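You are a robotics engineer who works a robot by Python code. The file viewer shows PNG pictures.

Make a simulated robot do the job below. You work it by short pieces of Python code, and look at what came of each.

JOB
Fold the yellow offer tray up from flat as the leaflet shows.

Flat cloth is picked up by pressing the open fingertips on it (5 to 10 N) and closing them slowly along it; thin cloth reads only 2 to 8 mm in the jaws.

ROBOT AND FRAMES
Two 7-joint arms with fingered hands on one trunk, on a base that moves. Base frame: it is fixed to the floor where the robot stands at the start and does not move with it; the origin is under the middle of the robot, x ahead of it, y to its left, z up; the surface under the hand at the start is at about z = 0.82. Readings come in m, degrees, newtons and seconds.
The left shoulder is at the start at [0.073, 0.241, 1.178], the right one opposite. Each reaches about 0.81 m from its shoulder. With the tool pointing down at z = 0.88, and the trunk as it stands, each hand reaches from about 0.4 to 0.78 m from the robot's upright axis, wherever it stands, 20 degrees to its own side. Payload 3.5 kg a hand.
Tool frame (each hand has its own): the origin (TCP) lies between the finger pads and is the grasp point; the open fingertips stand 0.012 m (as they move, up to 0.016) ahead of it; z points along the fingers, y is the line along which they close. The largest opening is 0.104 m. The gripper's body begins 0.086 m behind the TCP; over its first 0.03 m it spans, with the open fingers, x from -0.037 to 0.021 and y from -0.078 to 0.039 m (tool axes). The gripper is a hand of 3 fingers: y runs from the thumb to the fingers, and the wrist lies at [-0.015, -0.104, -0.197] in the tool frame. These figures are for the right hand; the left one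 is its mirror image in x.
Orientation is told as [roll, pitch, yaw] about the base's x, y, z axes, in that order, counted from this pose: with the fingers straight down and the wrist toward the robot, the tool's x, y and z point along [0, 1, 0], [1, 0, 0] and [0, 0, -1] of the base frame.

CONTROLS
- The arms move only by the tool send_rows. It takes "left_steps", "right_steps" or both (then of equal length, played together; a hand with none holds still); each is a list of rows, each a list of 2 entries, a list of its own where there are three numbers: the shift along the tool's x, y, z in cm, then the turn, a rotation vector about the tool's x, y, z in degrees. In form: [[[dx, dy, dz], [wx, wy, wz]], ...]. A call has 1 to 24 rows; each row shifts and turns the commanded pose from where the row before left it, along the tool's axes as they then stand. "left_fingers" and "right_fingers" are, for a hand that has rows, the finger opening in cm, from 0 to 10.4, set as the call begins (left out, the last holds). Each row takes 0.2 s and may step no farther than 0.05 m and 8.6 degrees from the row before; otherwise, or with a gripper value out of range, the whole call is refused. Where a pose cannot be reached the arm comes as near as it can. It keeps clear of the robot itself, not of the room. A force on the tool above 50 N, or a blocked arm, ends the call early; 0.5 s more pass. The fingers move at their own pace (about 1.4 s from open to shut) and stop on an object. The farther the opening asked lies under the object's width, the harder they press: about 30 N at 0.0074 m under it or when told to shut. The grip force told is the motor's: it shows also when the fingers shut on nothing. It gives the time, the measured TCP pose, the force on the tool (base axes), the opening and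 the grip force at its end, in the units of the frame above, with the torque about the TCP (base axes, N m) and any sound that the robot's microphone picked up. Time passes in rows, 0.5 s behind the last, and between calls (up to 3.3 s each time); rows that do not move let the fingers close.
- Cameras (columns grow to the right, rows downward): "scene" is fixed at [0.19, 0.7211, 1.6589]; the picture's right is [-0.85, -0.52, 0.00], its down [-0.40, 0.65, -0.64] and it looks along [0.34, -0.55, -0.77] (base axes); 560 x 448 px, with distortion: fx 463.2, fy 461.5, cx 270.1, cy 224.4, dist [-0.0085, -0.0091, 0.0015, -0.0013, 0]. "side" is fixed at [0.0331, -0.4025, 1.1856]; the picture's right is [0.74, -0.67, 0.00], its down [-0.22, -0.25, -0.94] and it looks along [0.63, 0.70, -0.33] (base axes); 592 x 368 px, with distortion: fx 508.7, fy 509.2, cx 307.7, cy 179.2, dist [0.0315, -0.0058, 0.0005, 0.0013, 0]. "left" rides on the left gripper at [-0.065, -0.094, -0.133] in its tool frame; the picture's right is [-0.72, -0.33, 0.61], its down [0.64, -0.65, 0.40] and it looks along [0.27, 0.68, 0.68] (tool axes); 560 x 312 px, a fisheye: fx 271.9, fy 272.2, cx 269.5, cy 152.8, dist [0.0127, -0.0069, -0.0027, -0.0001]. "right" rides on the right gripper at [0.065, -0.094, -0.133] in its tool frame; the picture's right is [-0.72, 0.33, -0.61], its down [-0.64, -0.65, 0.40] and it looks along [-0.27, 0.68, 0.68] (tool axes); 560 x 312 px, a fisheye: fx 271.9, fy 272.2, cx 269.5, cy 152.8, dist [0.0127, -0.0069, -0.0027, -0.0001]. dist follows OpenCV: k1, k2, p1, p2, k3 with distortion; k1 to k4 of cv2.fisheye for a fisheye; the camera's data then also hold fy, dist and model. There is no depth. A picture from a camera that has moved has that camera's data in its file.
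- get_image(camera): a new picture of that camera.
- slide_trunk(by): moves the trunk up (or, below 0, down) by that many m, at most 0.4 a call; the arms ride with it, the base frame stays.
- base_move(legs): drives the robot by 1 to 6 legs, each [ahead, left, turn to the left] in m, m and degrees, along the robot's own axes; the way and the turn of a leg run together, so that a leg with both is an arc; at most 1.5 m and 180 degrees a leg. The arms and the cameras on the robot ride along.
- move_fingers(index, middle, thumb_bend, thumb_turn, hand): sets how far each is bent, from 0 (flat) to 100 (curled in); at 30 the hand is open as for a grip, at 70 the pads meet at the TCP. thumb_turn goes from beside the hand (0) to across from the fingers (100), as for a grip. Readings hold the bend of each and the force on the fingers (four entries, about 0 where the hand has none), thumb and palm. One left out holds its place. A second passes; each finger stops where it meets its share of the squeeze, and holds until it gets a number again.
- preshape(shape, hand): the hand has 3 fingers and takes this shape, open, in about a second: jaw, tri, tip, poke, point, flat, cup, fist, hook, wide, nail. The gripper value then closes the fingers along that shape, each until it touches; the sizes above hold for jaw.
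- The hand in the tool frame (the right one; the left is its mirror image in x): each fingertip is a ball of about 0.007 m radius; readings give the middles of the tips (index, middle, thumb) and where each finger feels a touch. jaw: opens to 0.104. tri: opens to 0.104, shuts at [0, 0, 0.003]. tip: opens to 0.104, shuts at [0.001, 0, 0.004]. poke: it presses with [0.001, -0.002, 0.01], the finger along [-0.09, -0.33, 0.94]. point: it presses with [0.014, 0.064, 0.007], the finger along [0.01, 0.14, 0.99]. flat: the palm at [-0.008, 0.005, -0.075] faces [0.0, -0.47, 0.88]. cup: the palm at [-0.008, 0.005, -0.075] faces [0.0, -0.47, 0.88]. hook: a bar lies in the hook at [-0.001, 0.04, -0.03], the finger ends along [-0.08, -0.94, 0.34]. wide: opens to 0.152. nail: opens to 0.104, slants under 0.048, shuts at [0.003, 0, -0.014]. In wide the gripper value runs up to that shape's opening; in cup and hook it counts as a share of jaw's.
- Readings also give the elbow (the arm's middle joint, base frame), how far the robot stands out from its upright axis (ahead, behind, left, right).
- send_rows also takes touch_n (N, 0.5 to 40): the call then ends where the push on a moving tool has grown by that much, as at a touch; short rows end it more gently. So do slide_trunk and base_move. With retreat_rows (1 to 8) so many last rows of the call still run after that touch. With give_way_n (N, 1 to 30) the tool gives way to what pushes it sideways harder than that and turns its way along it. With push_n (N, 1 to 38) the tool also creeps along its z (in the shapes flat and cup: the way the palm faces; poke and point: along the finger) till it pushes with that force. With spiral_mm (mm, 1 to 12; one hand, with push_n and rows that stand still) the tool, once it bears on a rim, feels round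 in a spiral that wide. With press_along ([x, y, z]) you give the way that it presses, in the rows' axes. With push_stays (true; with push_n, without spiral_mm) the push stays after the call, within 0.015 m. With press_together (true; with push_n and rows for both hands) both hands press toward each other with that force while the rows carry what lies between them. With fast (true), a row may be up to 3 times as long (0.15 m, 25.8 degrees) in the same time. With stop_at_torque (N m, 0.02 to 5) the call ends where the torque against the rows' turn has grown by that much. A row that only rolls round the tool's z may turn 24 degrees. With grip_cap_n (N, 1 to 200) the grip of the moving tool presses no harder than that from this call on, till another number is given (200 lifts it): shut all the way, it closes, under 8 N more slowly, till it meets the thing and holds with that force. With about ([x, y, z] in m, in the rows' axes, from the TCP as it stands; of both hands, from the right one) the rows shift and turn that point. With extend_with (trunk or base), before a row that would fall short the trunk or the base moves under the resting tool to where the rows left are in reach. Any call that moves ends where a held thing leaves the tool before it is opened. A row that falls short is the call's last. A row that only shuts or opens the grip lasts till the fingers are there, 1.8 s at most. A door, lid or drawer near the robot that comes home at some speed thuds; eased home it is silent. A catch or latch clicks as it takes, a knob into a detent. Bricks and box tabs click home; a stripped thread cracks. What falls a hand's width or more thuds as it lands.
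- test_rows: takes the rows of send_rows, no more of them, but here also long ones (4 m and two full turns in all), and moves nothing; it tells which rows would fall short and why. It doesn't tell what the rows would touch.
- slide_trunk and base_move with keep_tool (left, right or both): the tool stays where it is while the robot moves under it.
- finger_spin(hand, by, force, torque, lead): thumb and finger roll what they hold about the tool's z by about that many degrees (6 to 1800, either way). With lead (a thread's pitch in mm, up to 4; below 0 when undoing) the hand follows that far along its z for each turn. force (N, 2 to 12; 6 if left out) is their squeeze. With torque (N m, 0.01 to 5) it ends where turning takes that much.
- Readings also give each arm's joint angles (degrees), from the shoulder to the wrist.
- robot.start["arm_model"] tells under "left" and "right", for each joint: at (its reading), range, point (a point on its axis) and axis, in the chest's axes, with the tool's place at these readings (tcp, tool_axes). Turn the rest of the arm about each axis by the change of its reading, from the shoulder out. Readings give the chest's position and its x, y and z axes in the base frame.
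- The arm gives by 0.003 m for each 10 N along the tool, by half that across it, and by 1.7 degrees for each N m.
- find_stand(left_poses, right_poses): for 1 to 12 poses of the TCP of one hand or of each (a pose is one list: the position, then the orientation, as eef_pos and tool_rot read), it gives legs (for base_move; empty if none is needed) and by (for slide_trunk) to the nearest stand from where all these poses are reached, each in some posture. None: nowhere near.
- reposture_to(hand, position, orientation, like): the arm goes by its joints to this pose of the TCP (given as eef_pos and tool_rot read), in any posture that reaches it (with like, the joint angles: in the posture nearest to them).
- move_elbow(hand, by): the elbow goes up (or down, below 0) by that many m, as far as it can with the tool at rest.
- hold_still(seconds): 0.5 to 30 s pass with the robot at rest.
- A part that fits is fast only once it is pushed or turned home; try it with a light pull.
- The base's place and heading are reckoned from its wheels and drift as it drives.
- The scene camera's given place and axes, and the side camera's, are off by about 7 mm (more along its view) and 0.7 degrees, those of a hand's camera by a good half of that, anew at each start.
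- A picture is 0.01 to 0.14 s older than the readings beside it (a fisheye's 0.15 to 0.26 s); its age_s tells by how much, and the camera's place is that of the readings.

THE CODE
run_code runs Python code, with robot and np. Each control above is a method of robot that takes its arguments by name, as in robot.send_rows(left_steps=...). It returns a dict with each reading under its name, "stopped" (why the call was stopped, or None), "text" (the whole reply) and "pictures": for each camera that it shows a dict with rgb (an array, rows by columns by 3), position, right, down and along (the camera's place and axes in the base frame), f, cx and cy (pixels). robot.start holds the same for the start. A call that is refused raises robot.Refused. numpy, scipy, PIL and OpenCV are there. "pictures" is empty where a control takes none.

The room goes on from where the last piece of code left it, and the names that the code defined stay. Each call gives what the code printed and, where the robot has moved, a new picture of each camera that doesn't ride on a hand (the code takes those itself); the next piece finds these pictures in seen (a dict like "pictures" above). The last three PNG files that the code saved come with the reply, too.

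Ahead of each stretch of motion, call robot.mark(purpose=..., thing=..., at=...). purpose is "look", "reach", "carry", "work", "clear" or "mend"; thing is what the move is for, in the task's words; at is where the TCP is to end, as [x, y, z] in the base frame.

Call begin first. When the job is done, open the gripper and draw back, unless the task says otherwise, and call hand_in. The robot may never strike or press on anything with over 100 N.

Request:
begin()

```text
The code runs in /workdir/runs/start0.
t: 0.0
left_eef_pos: [0.2997, 0.4305, 1.0943]
left_tool_rot: [0.0, 0.0, 0.1]
left_contact_force: [-0.1, -0.8, -0.4]
left_wrist_torque: [-0.03, 0.03, 0.03]
left_gripper_width: 0.1037
left_grasp_force: 0.1
left_shape: jaw
left_bend: [30.0, 30.0, 30.0, 97.0]
left_finger forces: [0.0, 0.0, 0.0, 0.0, 0.0, 0.0]
left_fingertips: [[-0.0049, 0.0584, 0.003], [0.0106, 0.0591, 0.0044], [-0.0002, -0.0592, 0.0016]]
left_joint angles: [-10.5, 62.9, 70.8, 137.2, 88.3, -108.7, 22.5]
left_elbow: [0.0418, 0.5206, 1.0681]
right_eef_pos: [0.5037, 0.018, 1.2221]
right_tool_rot: [0.0, 0.1, 0.0]
right_contact_force: [0.1, 0.4, 0.1]
right_wrist_torque: [0.01, 0.0, 0.01]
right_gripper_width: 0.1035
right_grasp_force: 0.2
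right_shape: jaw
right_bend: [30.0, 30.0, 30.0, 97.0]
right_finger forces: [0.0, 0.0, 0.0, 0.1, 0.0, 0.1]
right_fingertips: [[0.0058, 0.0574, 0.0034], [-0.011, 0.0588, 0.0046], [0.0003, -0.0588, 0.002]]
right_joint angles: [111.7, 1.7, -57.6, 82.8, 59.4, -115.2, 67.1]
right_elbow: [0.3629, -0.2233, 1.2644]
trunk travel left (down, up): [-0.275, 0.479]
robot x, y, heading: [0.0044, 0.0017, 0.1]
stands out: [0.579, 0.24, 0.587, 0.306]
chest position: [0.0536, 0.0001, 1.1816]
chest axes: [[0.989, 0.0, -0.1482], [0.0, 1.0, 0.0], [0.1482, 0.0, 0.989]]
at 0 s; pictures: scene, side
```

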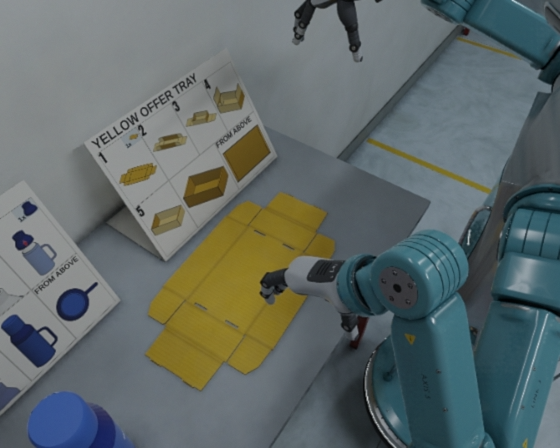

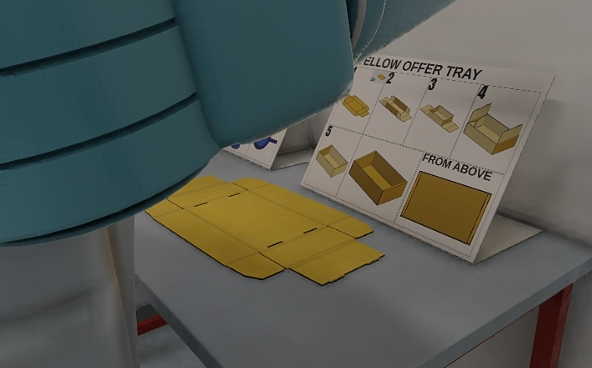

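```python
from PIL import Image
import cv2, json
print(robot.start.keys())
P={c:robot.get_image(camera=c) for c in ['scene','side','left','right']}
print(P['scene'].keys())
def pic(r,c):
    return r['pictures'][c] if 'pictures' in r else r
for c in P:
    p=pic(P[c],c); print(c,{k:v for k,v in p.items() if k!='rgb'})
def up(rgb,box,s,name):
    im=Image.fromarray(rgb).crop(box); im=im.resize((int(im.width*s),int(im.height*s)),Image.BICUBIC); im.save(name)
up(pic(P['side'],'side')['rgb'],(290,40,570,270),4,'a.png')
up(pic(P['scene'],'scene')['rgb'],(70,40,350,400),3.5,'b.png')
a=np.vstack([pic(P['left'],'left')['rgb'],pic(P['right'],'right')['rgb']])
up(a,(0,0,560,624),2,'c.png')
print(robot.start['arm_model'])
```

```text
dict_keys(['stopped', 'text', 't', 'left_eef_pos', 'left_tool_rot', 'left_contact_force', 'left_wrist_torque', 'left_gripper_width', 'left_grasp_force', 'left_shape', 'left_bend', 'left_finger forces', 'left_fingertips', 'left_joint angles', 'left_elbow', 'right_eef_pos', 'right_tool_rot', 'right_contact_force', 'right_wrist_torque', 'right_gripper_width', 'right_grasp_force', 'right_shape', 'right_bend', 'right_finger forces', 'right_fingertips', 'right_joint angles', 'right_elbow', 'trunk travel left (down, up)', 'robot x, y, heading', 'stands out', 'chest position', 'chest axes', 'pictures', 'arm_model'])
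dict_keys(['stopped', 'text', 'taken', 'pictures'])
scene {'position': array([0.19  , 0.7211, 1.6589]), 'right': array([-0.8528, -0.5222,  0.    ]), 'down': array([-0.3998,  0.653 , -0.6432]), 'along': array([ 0.3359, -0.5485, -0.7657]), 'f': 463.2, 'cx': 270.1, 'cy': 224.4, 'fy': 461.5, 'dist': array([-0.0085, -0.0091,  0.0015, -0.0013,  0.    ]), 'model': 'radial', 'age_s': 0.038}
side {'position': array([ 0.0331, -0.4025,  1.1856]), 'right': array([ 0.7437, -0.6685,  0.    ]), 'down': array([-0.2214, -0.2463, -0.9436]), 'along': array([ 0.6307,  0.7018, -0.3312]), 'f': 508.7, 'cx': 307.7, 'cy': 179.2, 'fy': 509.2, 'dist': array([ 0.0315, -0.0058,  0.0005,  0.0013,  0.    ]), 'model': 'radial', 'age_s': 0.049}
left {'position': array([0.2059, 0.3677, 1.2266]), 'right': array([-0.3253, -0.7181, -0.6152]), 'down': array([-0.6518,  0.6416, -0.4042]), 'along': array([ 0.685 ,  0.2696, -0.6768]), 'f': 271.9, 'cx': 269.5, 'cy': 152.8, 'fy': 272.2, 'dist': array([ 0.0127, -0.0069, -0.0027, -0.0001]), 'model': 'fisheye', 'age_s': 0.187}
right {'position': array([0.4094, 0.0837, 1.3549]), 'right': array([ 0.3262, -0.7187,  0.614 ]), 'down': array([-0.6527, -0.6412, -0.4036]), 'along': array([ 0.6837, -0.2691, -0.6783]), 'f': 271.9, 'cx': 269.5, 'cy': 152.8, 'fy': 272.2, 'dist': array([ 0.0127, -0.0069, -0.0027, -0.0001]), 'model': 'fisheye', 'age_s': 0.225}
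{'left': {'at': [-10.48, 62.91, 70.76, 137.24, 88.28, -108.69, 22.45], 'range': [[-66.0, 170.0], [-23.0, 147.0], [-147.0, 147.0], [2.0, 144.0], [-164.0, 164.0], [-115.0, 115.0], [-172.0, 172.0]], 'point': [[0.02, 0.1735, 0.0], [0.02, 0.2405, 0.0], [0.0125, 0.3211, -0.0405], [0.0087, 0.5214, -0.113], [0.0514, 0.5156, -0.0299], [0.1243, 0.4471, 0.1308], [0.1635, 0.4471, 0.0923]], 'axis': [[0.0, -1.0, 0.0], [0.9833, 0.0, -0.1819], [0.0828, -0.8903, 0.4477], [0.875, -0.1501, -0.4603], [-0.3846, 0.3618, -0.8492], [-0.2676, -0.9242, -0.2725], [-0.7136, 0.0, 0.7006]], 'slides': [False, False, False, False, False, False, False], 'tcp': [0.2568, 0.432, -0.0487], 'tool_axes': [[0.0, 1.0, 0.0], [0.9889, 0.0, 0.1483], [0.1483, 0.0, -0.9889]]}, 'right': {'at': [111.65, 1.66, -57.65, 82.82, 59.35, -115.16, 67.13], 'range': [[-66.0, 170.0], [-23.0, 147.0], [-147.0, 147.0], [2.0, 144.0], [-164.0, 164.0], [-115.0, 115.0], [-172.0, 172.0]], 'point': [[0.02, -0.1735, 0.0], [0.02, -0.2405, 0.0], [0.1041, -0.2431, 0.0334], [0.2952, -0.225, 0.1258], [0.3172, -0.1546, 0.1834], [0.3064, 0.0034, 0.2872], [0.3456, 0.0033, 0.2487]], 'axis': [[0.0, -1.0, 0.0], [0.369, 0.0, -0.9294], [0.929, -0.029, 0.3688], [-0.3262, -0.5349, 0.7794], [-0.0572, 0.8342, 0.5485], [0.6455, -0.3883, 0.6577], [0.7136, -0.0002, -0.7005]], 'slides': [False, False, False, False, False, False, False], 'tcp': [0.4389, 0.0184, 0.1076], 'tool_axes': [[-0.0001, 1.0, -0.0004], [0.9889, 0.0002, 0.1484], [0.1484, -0.0004, -0.9889]]}}
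at 0 s; pictures: a.png, b.png, c.png
```

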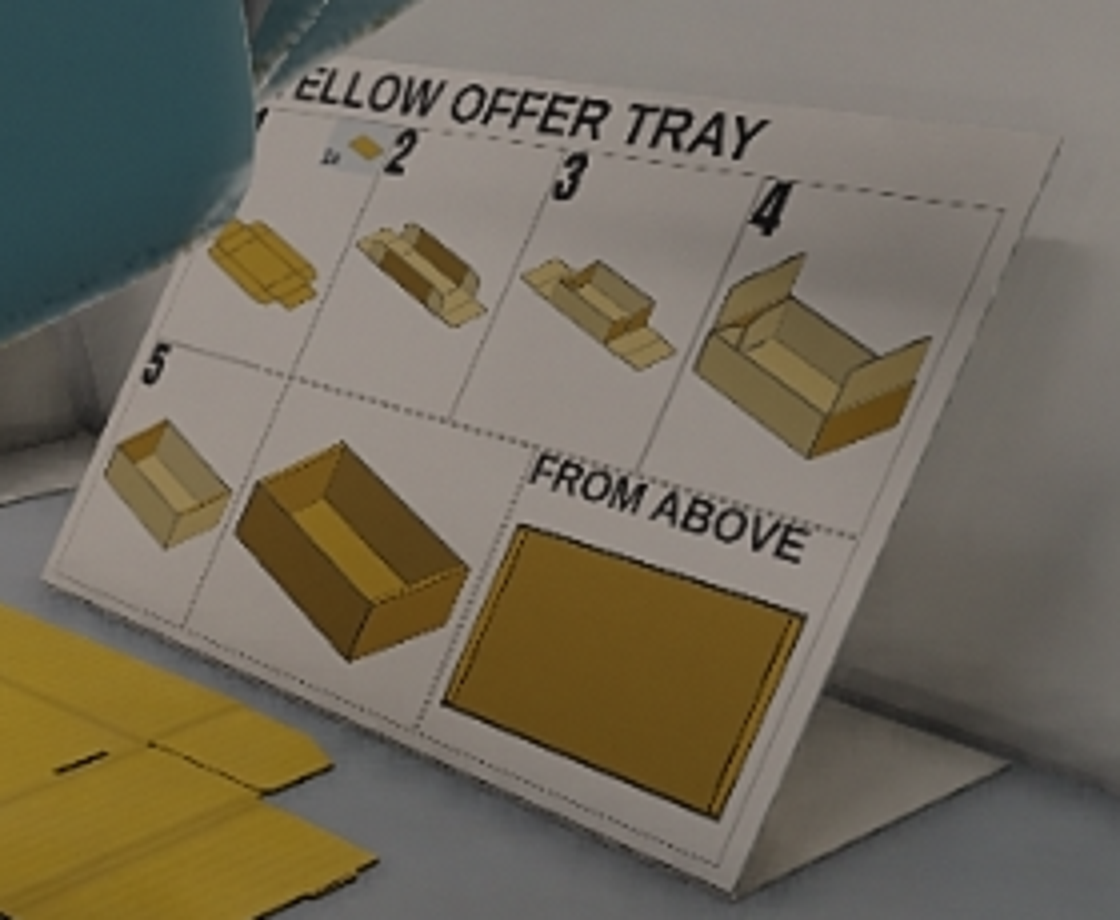

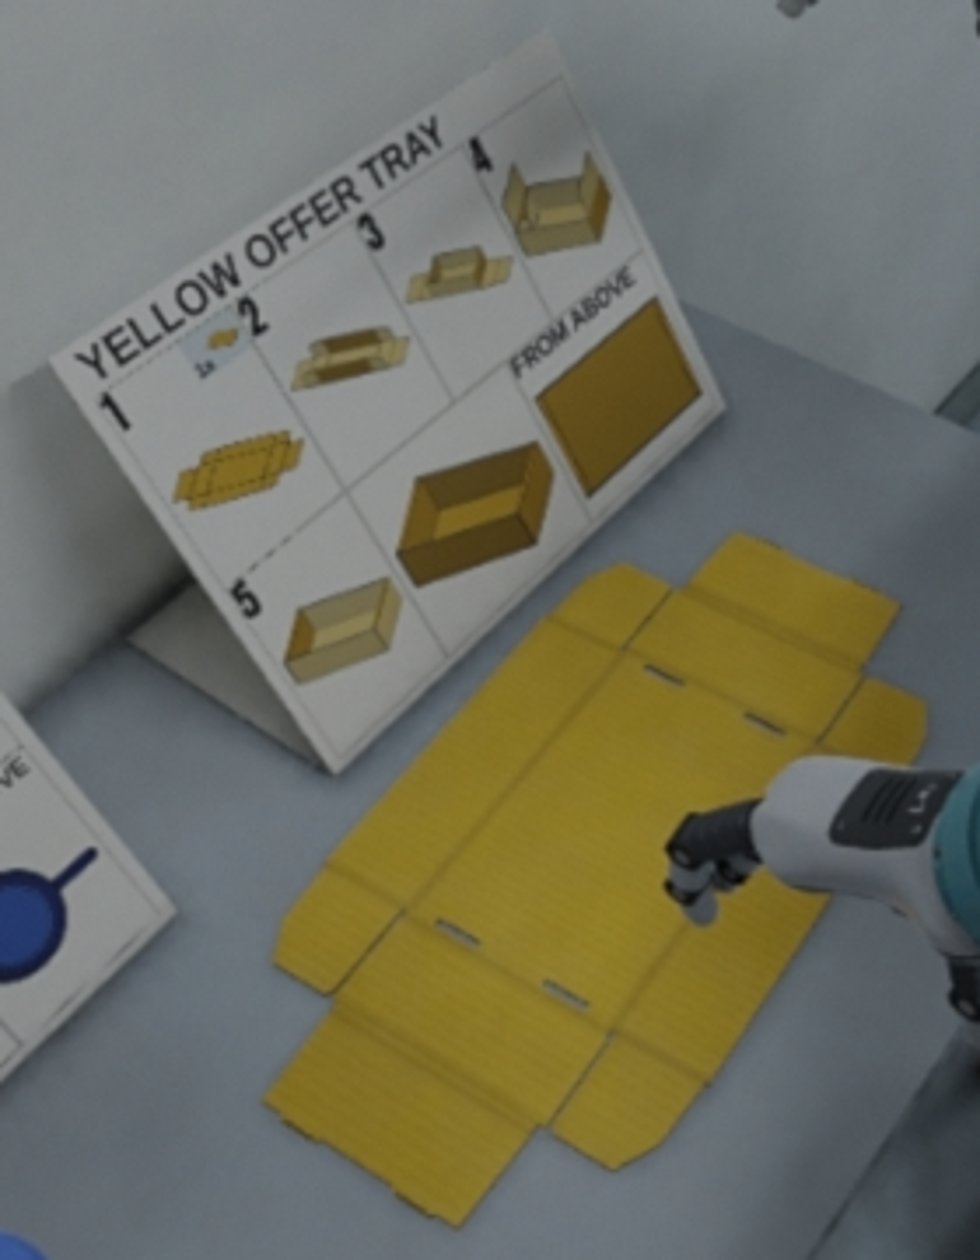

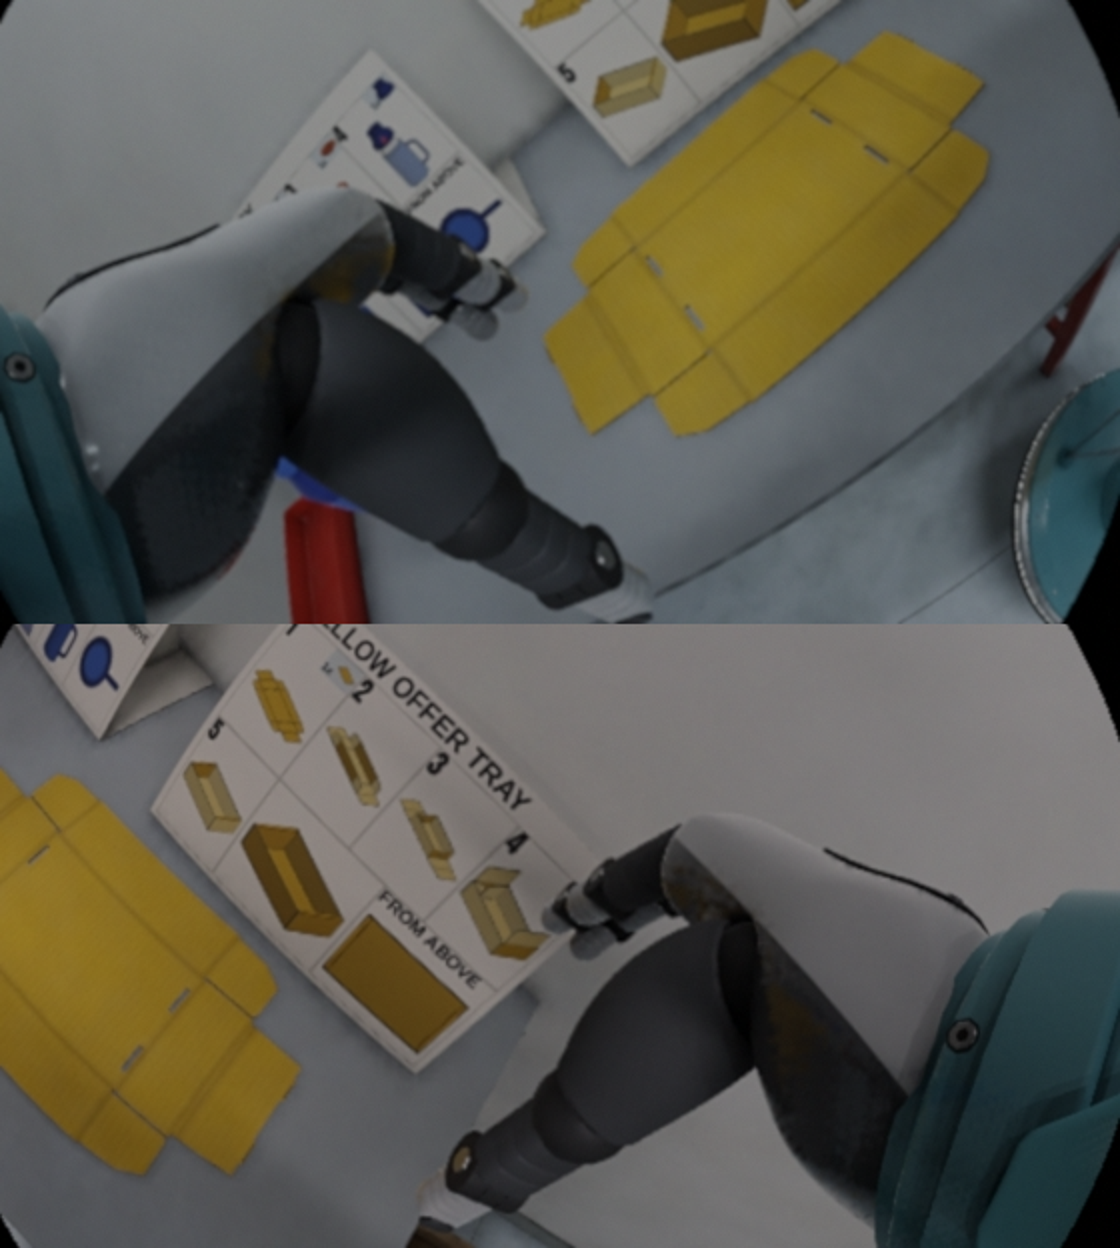

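```python
def cam_axes(p): return np.array([p['right'],p['down'],p['along']])
def K(p): return np.array([[p['f'],0,p['cx']],[0,p.get('fy',p['f']),p['cy']],[0,0,1.]])
def proj(p,X):
    X=np.asarray(X,float); sh=X.shape[:-1]; Xc=(X.reshape(-1,3)-p['position'])@cam_axes(p).T
    d=np.asarray(p['dist'],float)
    if p['model']=='fisheye':
        r=np.hypot(Xc[:,0],Xc[:,1]); th=np.arctan2(r,Xc[:,2]); td=th*(1+d[0]*th**2+d[1]*th**4+d[2]*th**6+d[3]*th**8)
        x=Xc[:,0]/np.maximum(r,1e-9)*td; y=Xc[:,1]/np.maximum(r,1e-9)*td
    else:
        x0=Xc[:,0]/Xc[:,2]; y0=Xc[:,1]/Xc[:,2]; r2=x0**2+y0**2; k=1+d[0]*r2+d[1]*r2**2+d[4]*r2**3
        x=x0*k+2*d[2]*x0*y0+d[3]*(r2+2*x0**2); y=y0*k+d[2]*(r2+2*y0**2)+2*d[3]*x0*y0
    return np.stack([p['f']*x+p['cx'],p['fy']*y+p['cy']],-1).reshape(*sh,2)
def ray(p,uv):
    uv=np.array(uv,float).reshape(1,1,2)
    if p['model']=='fisheye': n=cv2.fisheye.undistortPoints(uv,K(p),np.array(p['dist'],float).reshape(4,1))
    else: n=cv2.undistortPoints(uv,K(p),np.array(p['dist'],float))
    v=np.array([*n.ravel(),1.])@cam_axes(p); return v/np.linalg.norm(v)
def onz(p,uv,z):
    v=ray(p,uv); return p['position']+v*(z-p['position'][2])/v[2]
def tri(obs):
    A=np.zeros((3,3));b=np.zeros(3)
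    for p,uv in obs:
        v=ray(p,uv); M=np.eye(3)-np.outer(v,v); A+=M; b+=M@p['position']
    X=np.linalg.solve(A,b)
    return X,[np.round(proj(p,X)-uv,1) for p,uv in obs]
def rect(p,z,x0=0.3,x1=0.85,y0=-0.2,y1=0.55,res=0.0006,grid=True):
    xs=np.arange(x1,x0,-res); ys=np.arange(y1,y0,-res)
    Y,X=np.meshgrid(ys,xs); uv=proj(p,np.stack([X,Y,np.full_like(X,z)],-1)).astype(np.float32)
    im=cv2.remap(p['rgb'],uv[...,0],uv[...,1],cv2.INTER_CUBIC)
    im=np.clip(im.astype(float)*1.4,0,255).astype(np.uint8).copy()
    if grid:
        for x in np.arange(np.ceil(x0*20)/20,x1,0.05):
            r=int(round((x1-x)/res)); cv2.line(im,(0,r),(12,r),(255,0,0),1); cv2.putText(im,'%.2f'%x,(14,r+4),0,0.4,(255,0,0),1)
            for y in np.arange(np.ceil(y0*20)/20,y1,0.05):
                c=int(round((y1-y)/res)); cv2.drawMarker(im,(c,r),(255,0,0),cv2.MARKER_CROSS,5,1)
        for y in np.arange(np.ceil(y0*20)/20,y1,0.05):
            c=int(round((y1-y)/res)); cv2.putText(im,'%.2f'%y,(c-15,12),0,0.4,(255,0,0),1)
    return im
C0={c:pic(P[c],c) for c in P}
Image.fromarray(rect(C0['scene'],0.82)).save('a.png')
Image.fromarray(rect(C0['left'],0.82)).save('b.png')
Image.fromarray(rect(C0['right'],0.82)).save('c.png')
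```

```text
at 0 s; pictures: a.png, b.png, c.png
```

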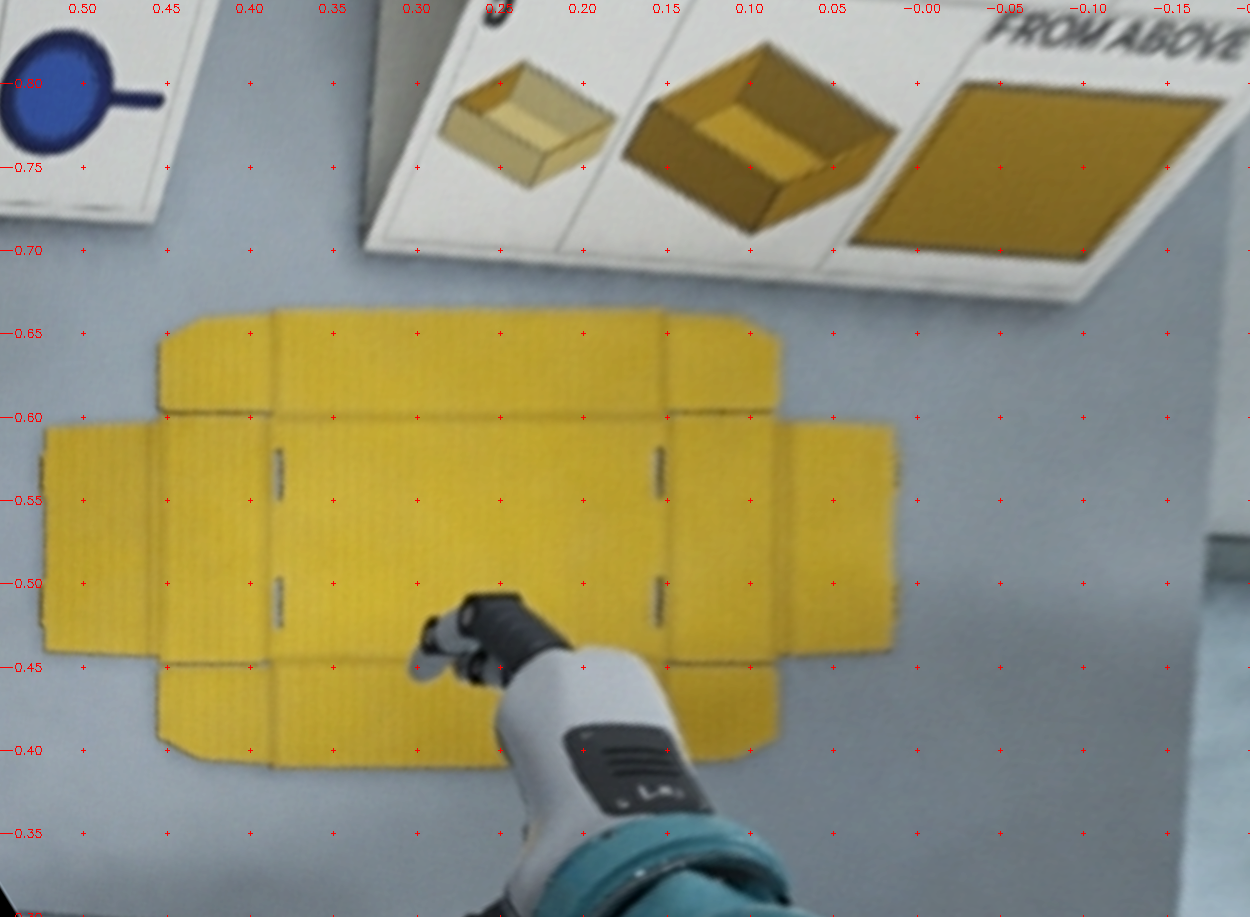

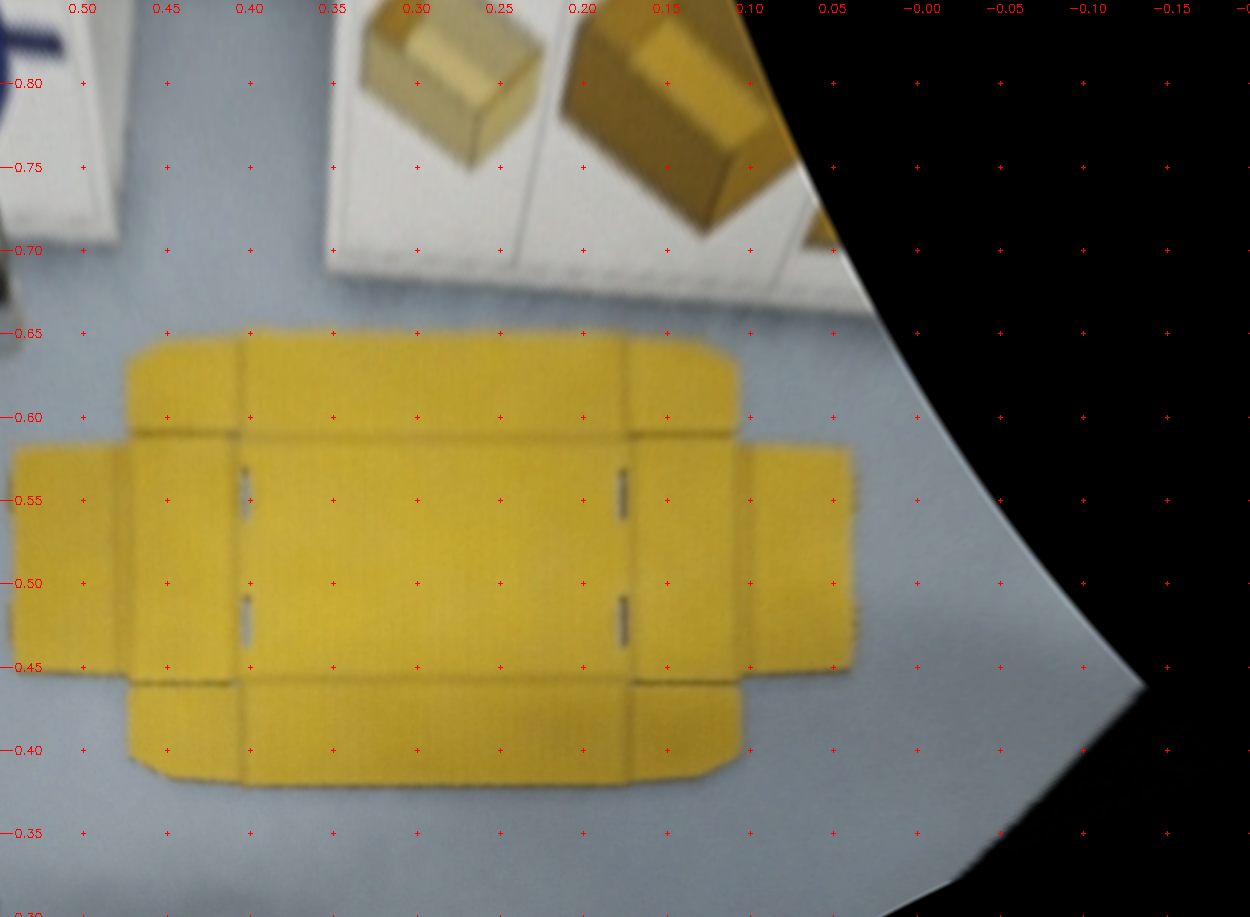

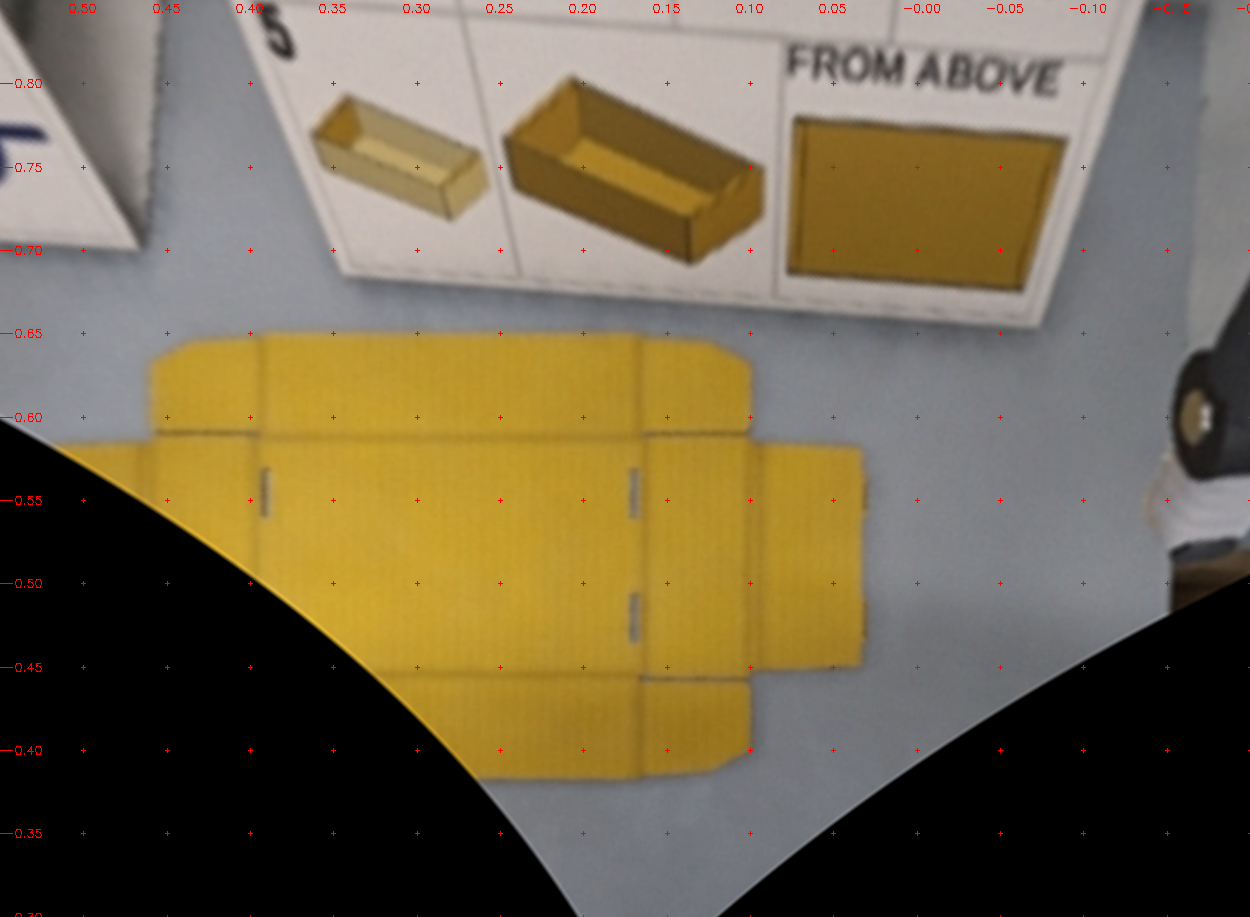

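```python
def grab(c,n=4):
    ps=[pic(robot.get_image(camera=c),c) for _ in range(n)]
    p=dict(ps[-1]); p['rgb']=np.mean([q['rgb'] for q in ps],0).astype(np.uint8); return p
C0={c:grab(c,5) for c in ['scene','side','left','right']}
Image.fromarray(rect(C0['side'],0.82)).save('a.png')
up(C0['scene']['rgb'],(240,0,560,380),3,'b.png')
up(np.clip(C0['side']['rgb']*1.5,0,255).astype(np.uint8),(130,150,410,310),4.5,'c.png')
```

```text
at 0 s; pictures: a.png, b.png, c.png
```

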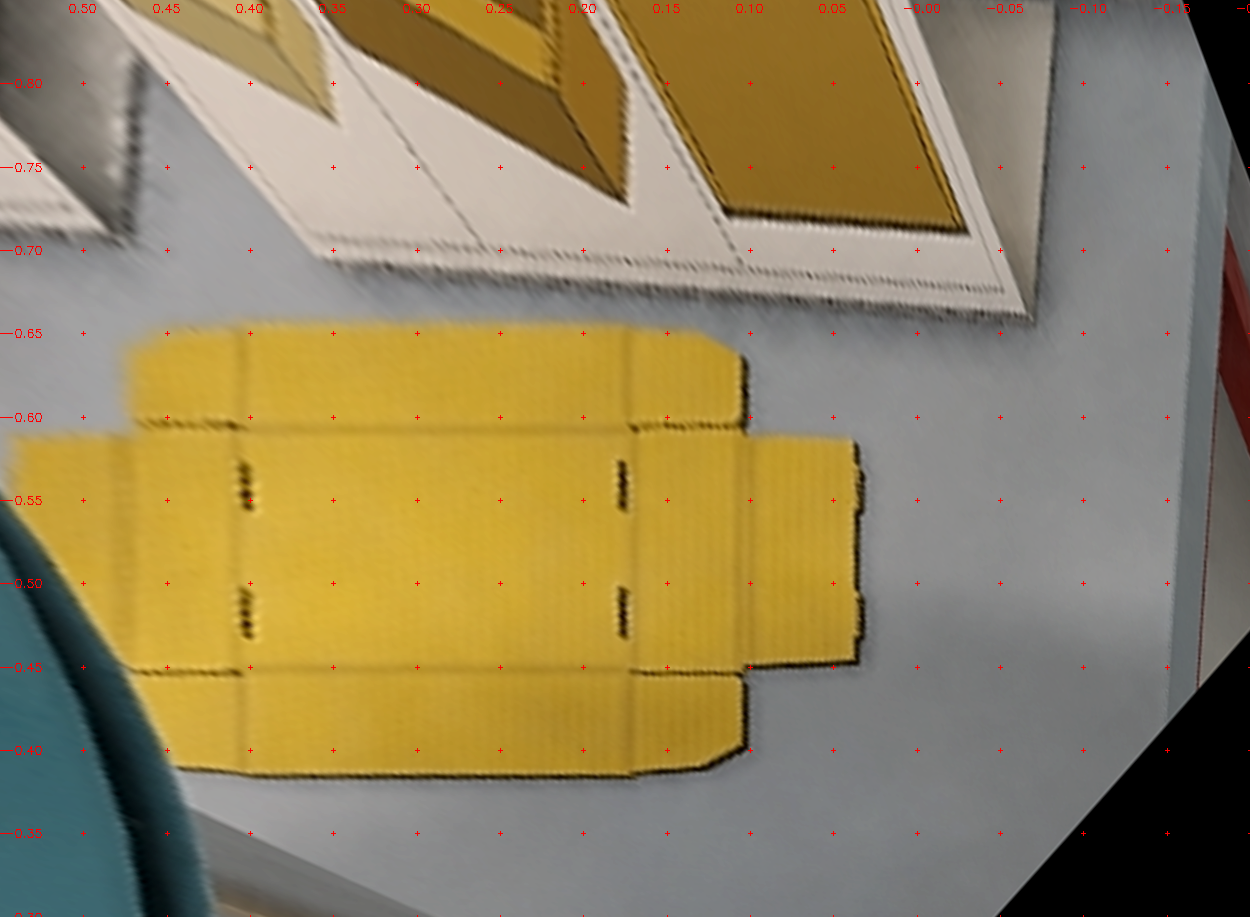

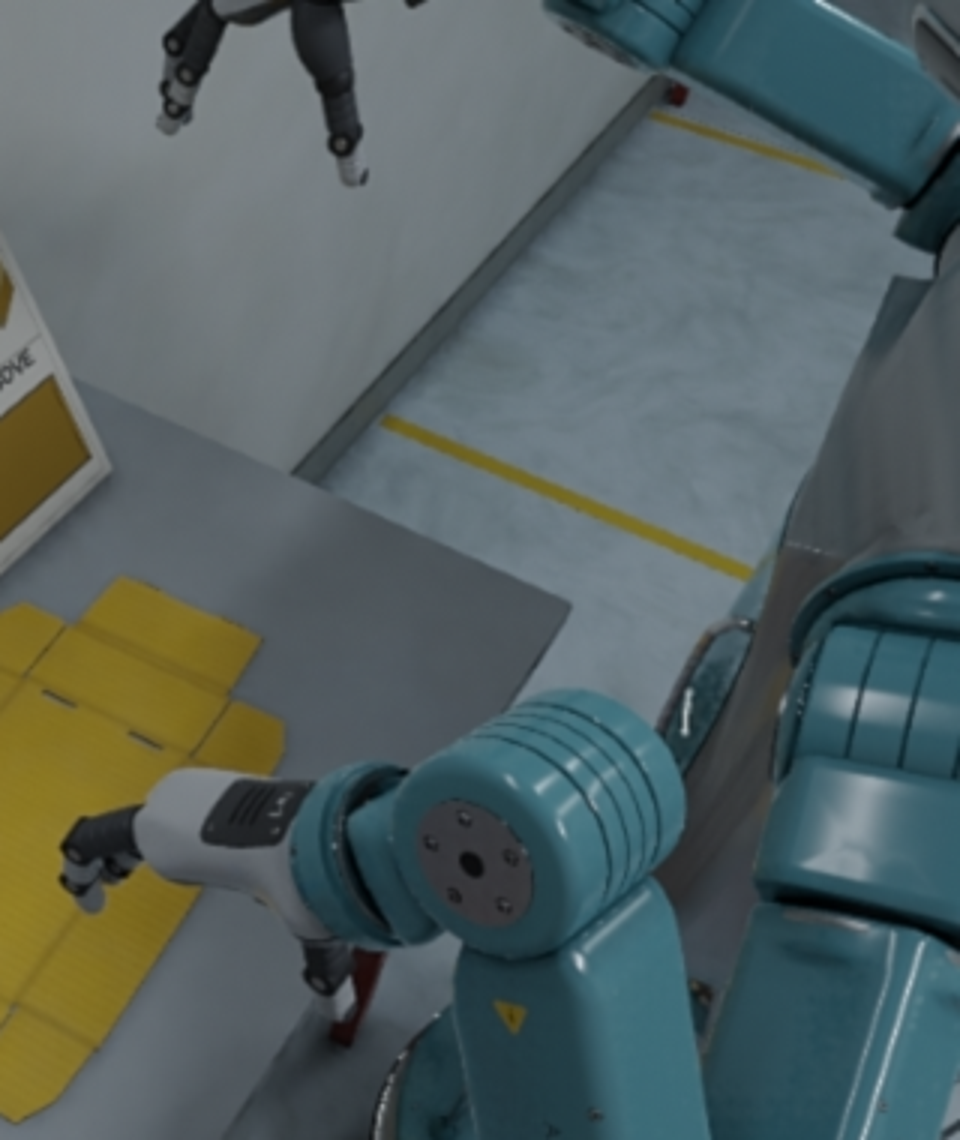

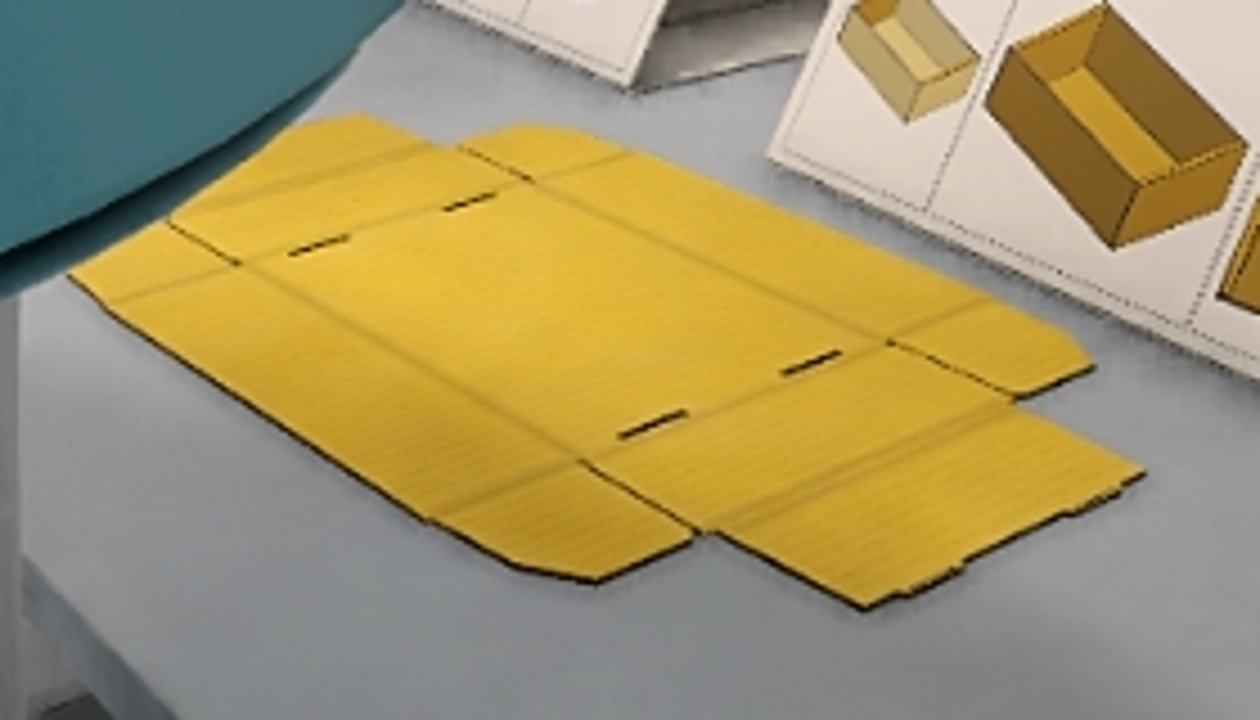

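```python
from scipy.spatial.transform import Rotation as Rot
R0=np.array([[0,1,0],[1,0,0],[0,0,-1.]]).T
def Rof(rpy): return Rot.from_euler('xyz',rpy,degrees=True).as_matrix()@R0
def rpyof(R): return Rot.from_matrix(R@R0.T).as_euler('xyz',degrees=True)
def tips(r,h): return np.array(r[h+'_eef_pos'])+np.array(r[h+'_fingertips'])@Rof(r[h+'_tool_rot']).T
S=robot.start
def zoom(p,c,half=20,s=12,marks=(),gain=1.5):
    x0=int(c[0])-half;y0=int(c[1])-half
    im=Image.fromarray(np.clip(p['rgb']*gain,0,255).astype(np.uint8)).crop((x0,y0,x0+2*half,y0+2*half)).resize((2*half*s,2*half*s),Image.BICUBIC)
    a=np.array(im)
    for m in marks:
        cv2.drawMarker(a,(int((m[0]-x0+.5)*s),int((m[1]-y0+.5)*s)),(255,0,0),cv2.MARKER_CROSS,9,1)
    cv2.putText(a,'%d,%d s%d'%(x0,y0,s),(5,15),0,0.5,(255,255,0),1)
    return a
p=C0['scene']; ims=[]
for h in ['left','right']:
    uv=proj(p,tips(S,h)); print(h,uv)
    ims.append(np.hstack([zoom(p,uv[0],marks=uv),zoom(p,uv[2],marks=uv)]))
Image.fromarray(np.vstack(ims)).save('a.png')
ims=[]
for h in ['left','right']:
    p=C0[h];uv=proj(p,tips(S,h)); print(h,uv)
    ims.append(np.hstack([zoom(p,uv[0],30,8,marks=uv),zoom(p,uv[2],30,8,marks=uv)]))
Image.fromarray(np.vstack(ims)).save('b.png')
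```

```text
left [[277.81220999 298.61207297]
 [271.67694392 307.13194741]
 [352.63343888 340.91645792]]
right [[296.08894897  49.78531178]
 [299.85387328  46.18908546]
 [355.62702782  65.63272681]]
left [[259.31496735 143.40222835]
 [246.48395904 156.26007489]
 [318.90703988 287.88666672]]
right [[280.81933224 145.63525318]
 [295.09373303 158.70135601]
 [224.73343328 288.66555028]]
at 0 s; pictures: a.png, b.png
```

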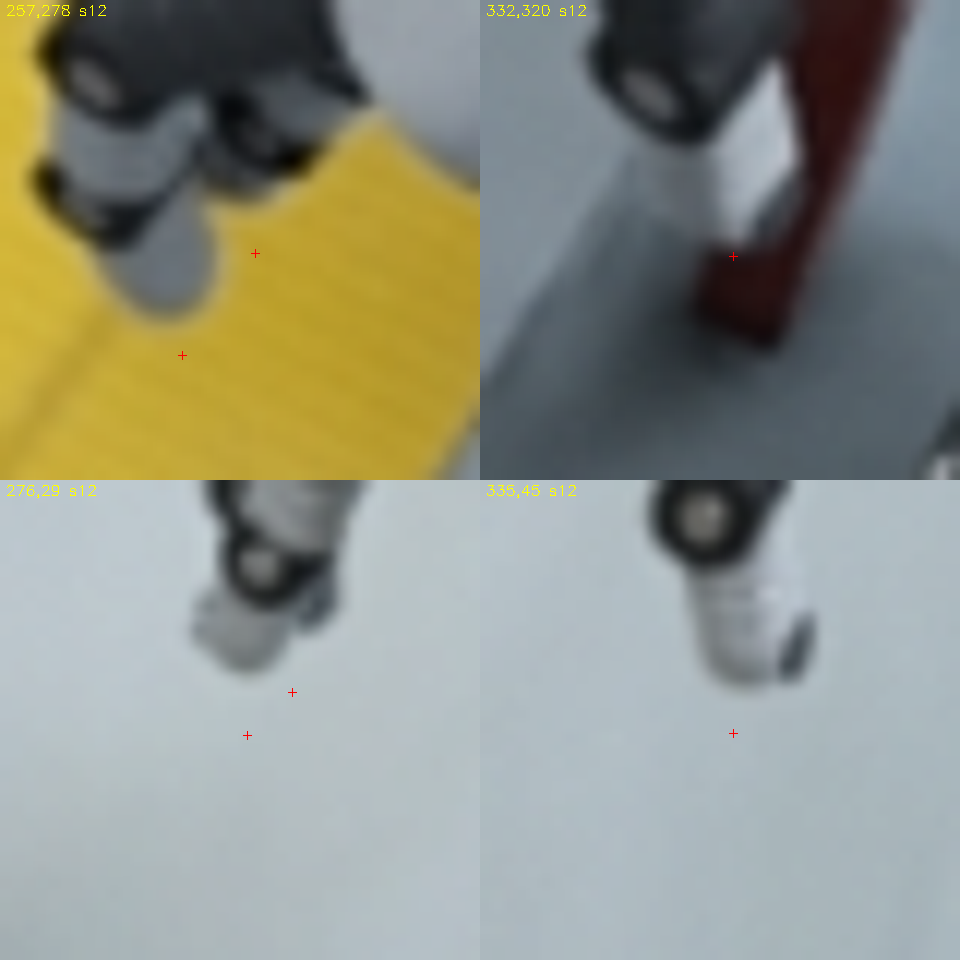

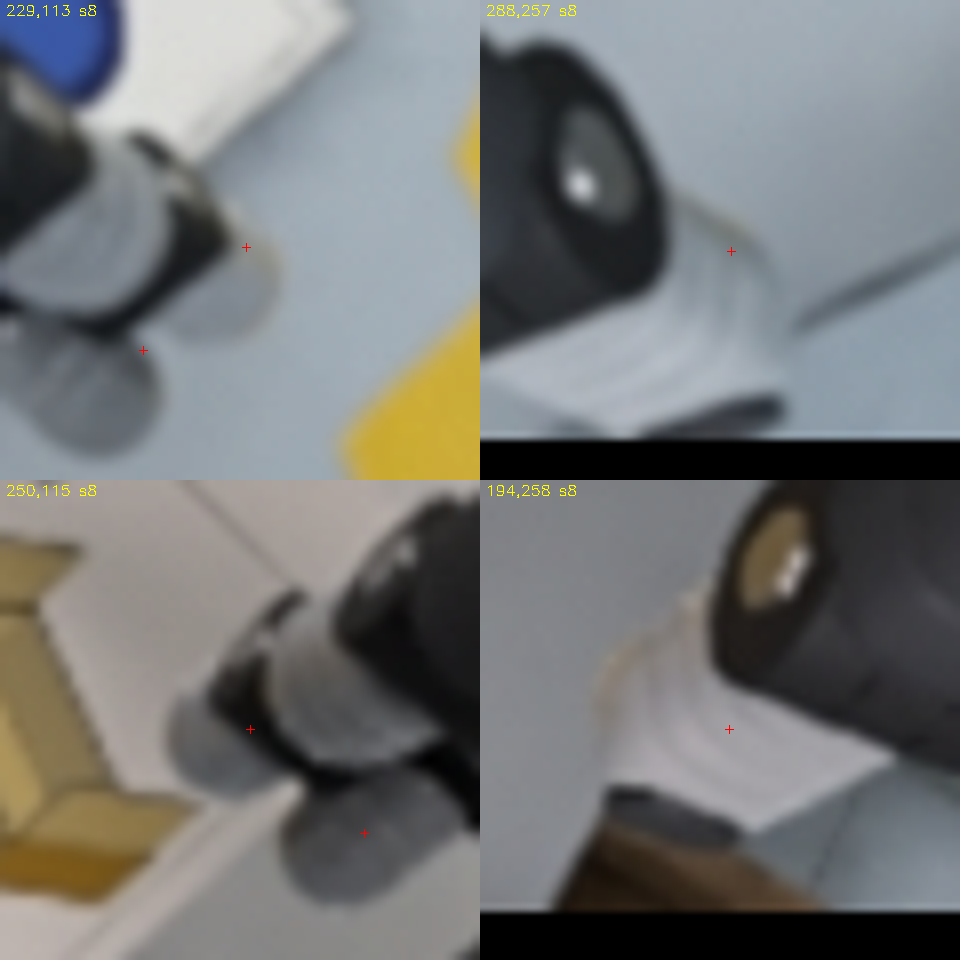

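```python
from scipy.optimize import least_squares
def rp(c,col,row,z=0.82): return proj(C0[c],np.array([0.85-row*0.0006,0.55-col*0.0006,z]))
O={'scene':dict(sLF=(279,474),sLN=(279,602),sRF=(659,472),sRN=(659,601),fLF=(45,429),fLN=(45,651),fRF=(893,426),fRN=(892,651),lL=(366,249),lR=(1080,302),l2=(154,224),eLF=(273,310),eRF=(664,309),eLN=(272,768)),
'left':dict(sLF=(245,493),sLN=(246,622),sRF=(622,493),sRN=(623,620),fLF=(13,449),fLN=(13,671),fRF=(851,446),fRN=(852,670),lL=(327,272),l2=(119,245),eLF=(241,332),eRF=(625,330),eLN=(241,784),eRN=(628,784)),
'right':dict(sLF=(265,493),sRF=(634,492),sRN=(634,617),fRF=(862,447),fRN=(862,666),lL=(342,275),lR=(1039,327),l2=(140,250),eLF=(261,334),eRF=(638,334),eRN=(641,779)),
'side':dict(sLF=(245,485),sLN=(246,613),sRF=(622,485),sRN=(623,613),fLF=(13,436),fRF=(855,439),fRN=(857,661),lL=(315,256),lR=(1030,318),eLF=(241,322),eRF=(628,324),eLN=(243,774),eRN=(632,775))}
names=sorted({k for c in O for k in O[c]}); cams=list(O)
OB={c:{k:rp(c,*v) for k,v in O[c].items()} for c in O}
TL=tips(S,'left');TR=tips(S,'right')
known={'scene':[(TL[1],(270.3,299.6),1.),(TR[0],(295.9,41.0),1.),(TR[2],(356.3,57.8),1.),(TL[2],(351.1,336.2),1.5)],
'left':[(TL[1],(241,161.9),2.),(TL[0],(256.3,148.1),2.)],'right':[(TR[0],(277.6,147.3),2.),(TR[1],(292.6,159.8),2.)],'side':[]}
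def adj(p,d):
    q=dict(p); A=cam_axes(p); q['position']=p['position']+d[:3]@A
    A2=Rot.from_rotvec(d[3:]).as_matrix().T@A; q['right'],q['down'],q['along']=A2; return q
def res(x):
    r=[]; z=x[24]; pts=x[25:].reshape(-1,2)
    for i,c in enumerate(cams):
        d=x[6*i:6*i+6]; q=adj(C0[c],d); s=1 if c in('scene','side') else .55
        r+=list(d[:3]/(np.array([.004,.004,.007])*s))+list(d[3:]/(np.radians(.45)*s))
        for k,uv in OB[c].items():
            r+=list((proj(q,np.array([*pts[names.index(k)],z]))-uv)/(0.4 if k[0]!='l' else 1.))
        for X,uv,sg in known[c]: r+=list((proj(q,X)-uv)/sg)
    r.append((z-0.822)/0.005)
    return np.array(r)
x0=np.r_[np.zeros(24),0.82,np.array([onz(C0[c],OB[c][k],.82)[:2] for k in names for c in [[c for c in cams if k in OB[c]][0]]]).ravel()]
sol=least_squares(res,x0,x_scale=0.001); x=sol.x
print(sol.cost,x[24]); cov=np.linalg.inv(sol.jac.T@sol.jac); print(np.sqrt(np.diag(cov))[24:29])
D={c:x[6*i:6*i+6] for i,c in enumerate(cams)}
for c in cams: print(c,np.round(D[c][:3]*1000,1),np.round(np.degrees(D[c][3:]),2))
for k,v in zip(names,x[25:].reshape(-1,2)): print(k,np.round(v,4))
CA={c:adj(C0[c],D[c]) for c in cams}
Image.fromarray(rect(CA['scene'],x[24],x0=0.35,x1=0.7,y0=0,y1=0.56,res=0.0004)).save('a.png')
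Image.fromarray(rect(CA['side'],x[24],x0=0.35,x1=0.7,y0=0,y1=0.56,res=0.0004)).save('b.png')
Image.fromarray(rect(CA['scene'],x[24],x0=0.1,x1=1.0,y0=-0.3,y1=0.9,res=0.001)).save('c.png')
```

```text
21.329485409916483 0.8224448916679304
[0.00203823 0.00212962 0.00126156 0.00141882 0.0010591 ]
scene [0.7 2.3 2.6] [-0.73  0.04 -0.23]
left [ 2.5 -3.5  1.9] [ 0.14  0.27 -0.05]
right [ 1.9 -0.7 -5.8] [ 0.15 -0.11  0.08]
side [-2.5 -2.5 -1.2] [-0.2   0.02 -0.01]
eLF [0.6489 0.399 ]
eLN [0.38   0.3989]
eRF [0.6491 0.1702]
eRN [0.3802 0.1683]
fLF [0.5796 0.5337]
fLN [0.4478 0.5337]
fRF [0.5808 0.0351]
fRN [0.4484 0.0345]
l2 [0.6995 0.4707]
lL [0.6839 0.3479]
lR [ 0.6523 -0.0706]
sLF [0.5524 0.3961]
sLN [0.4764 0.3959]
sRF [0.553  0.1727]
sRN [0.4772 0.1724]
at 0 s; pictures: a.png, b.png, c.png
```

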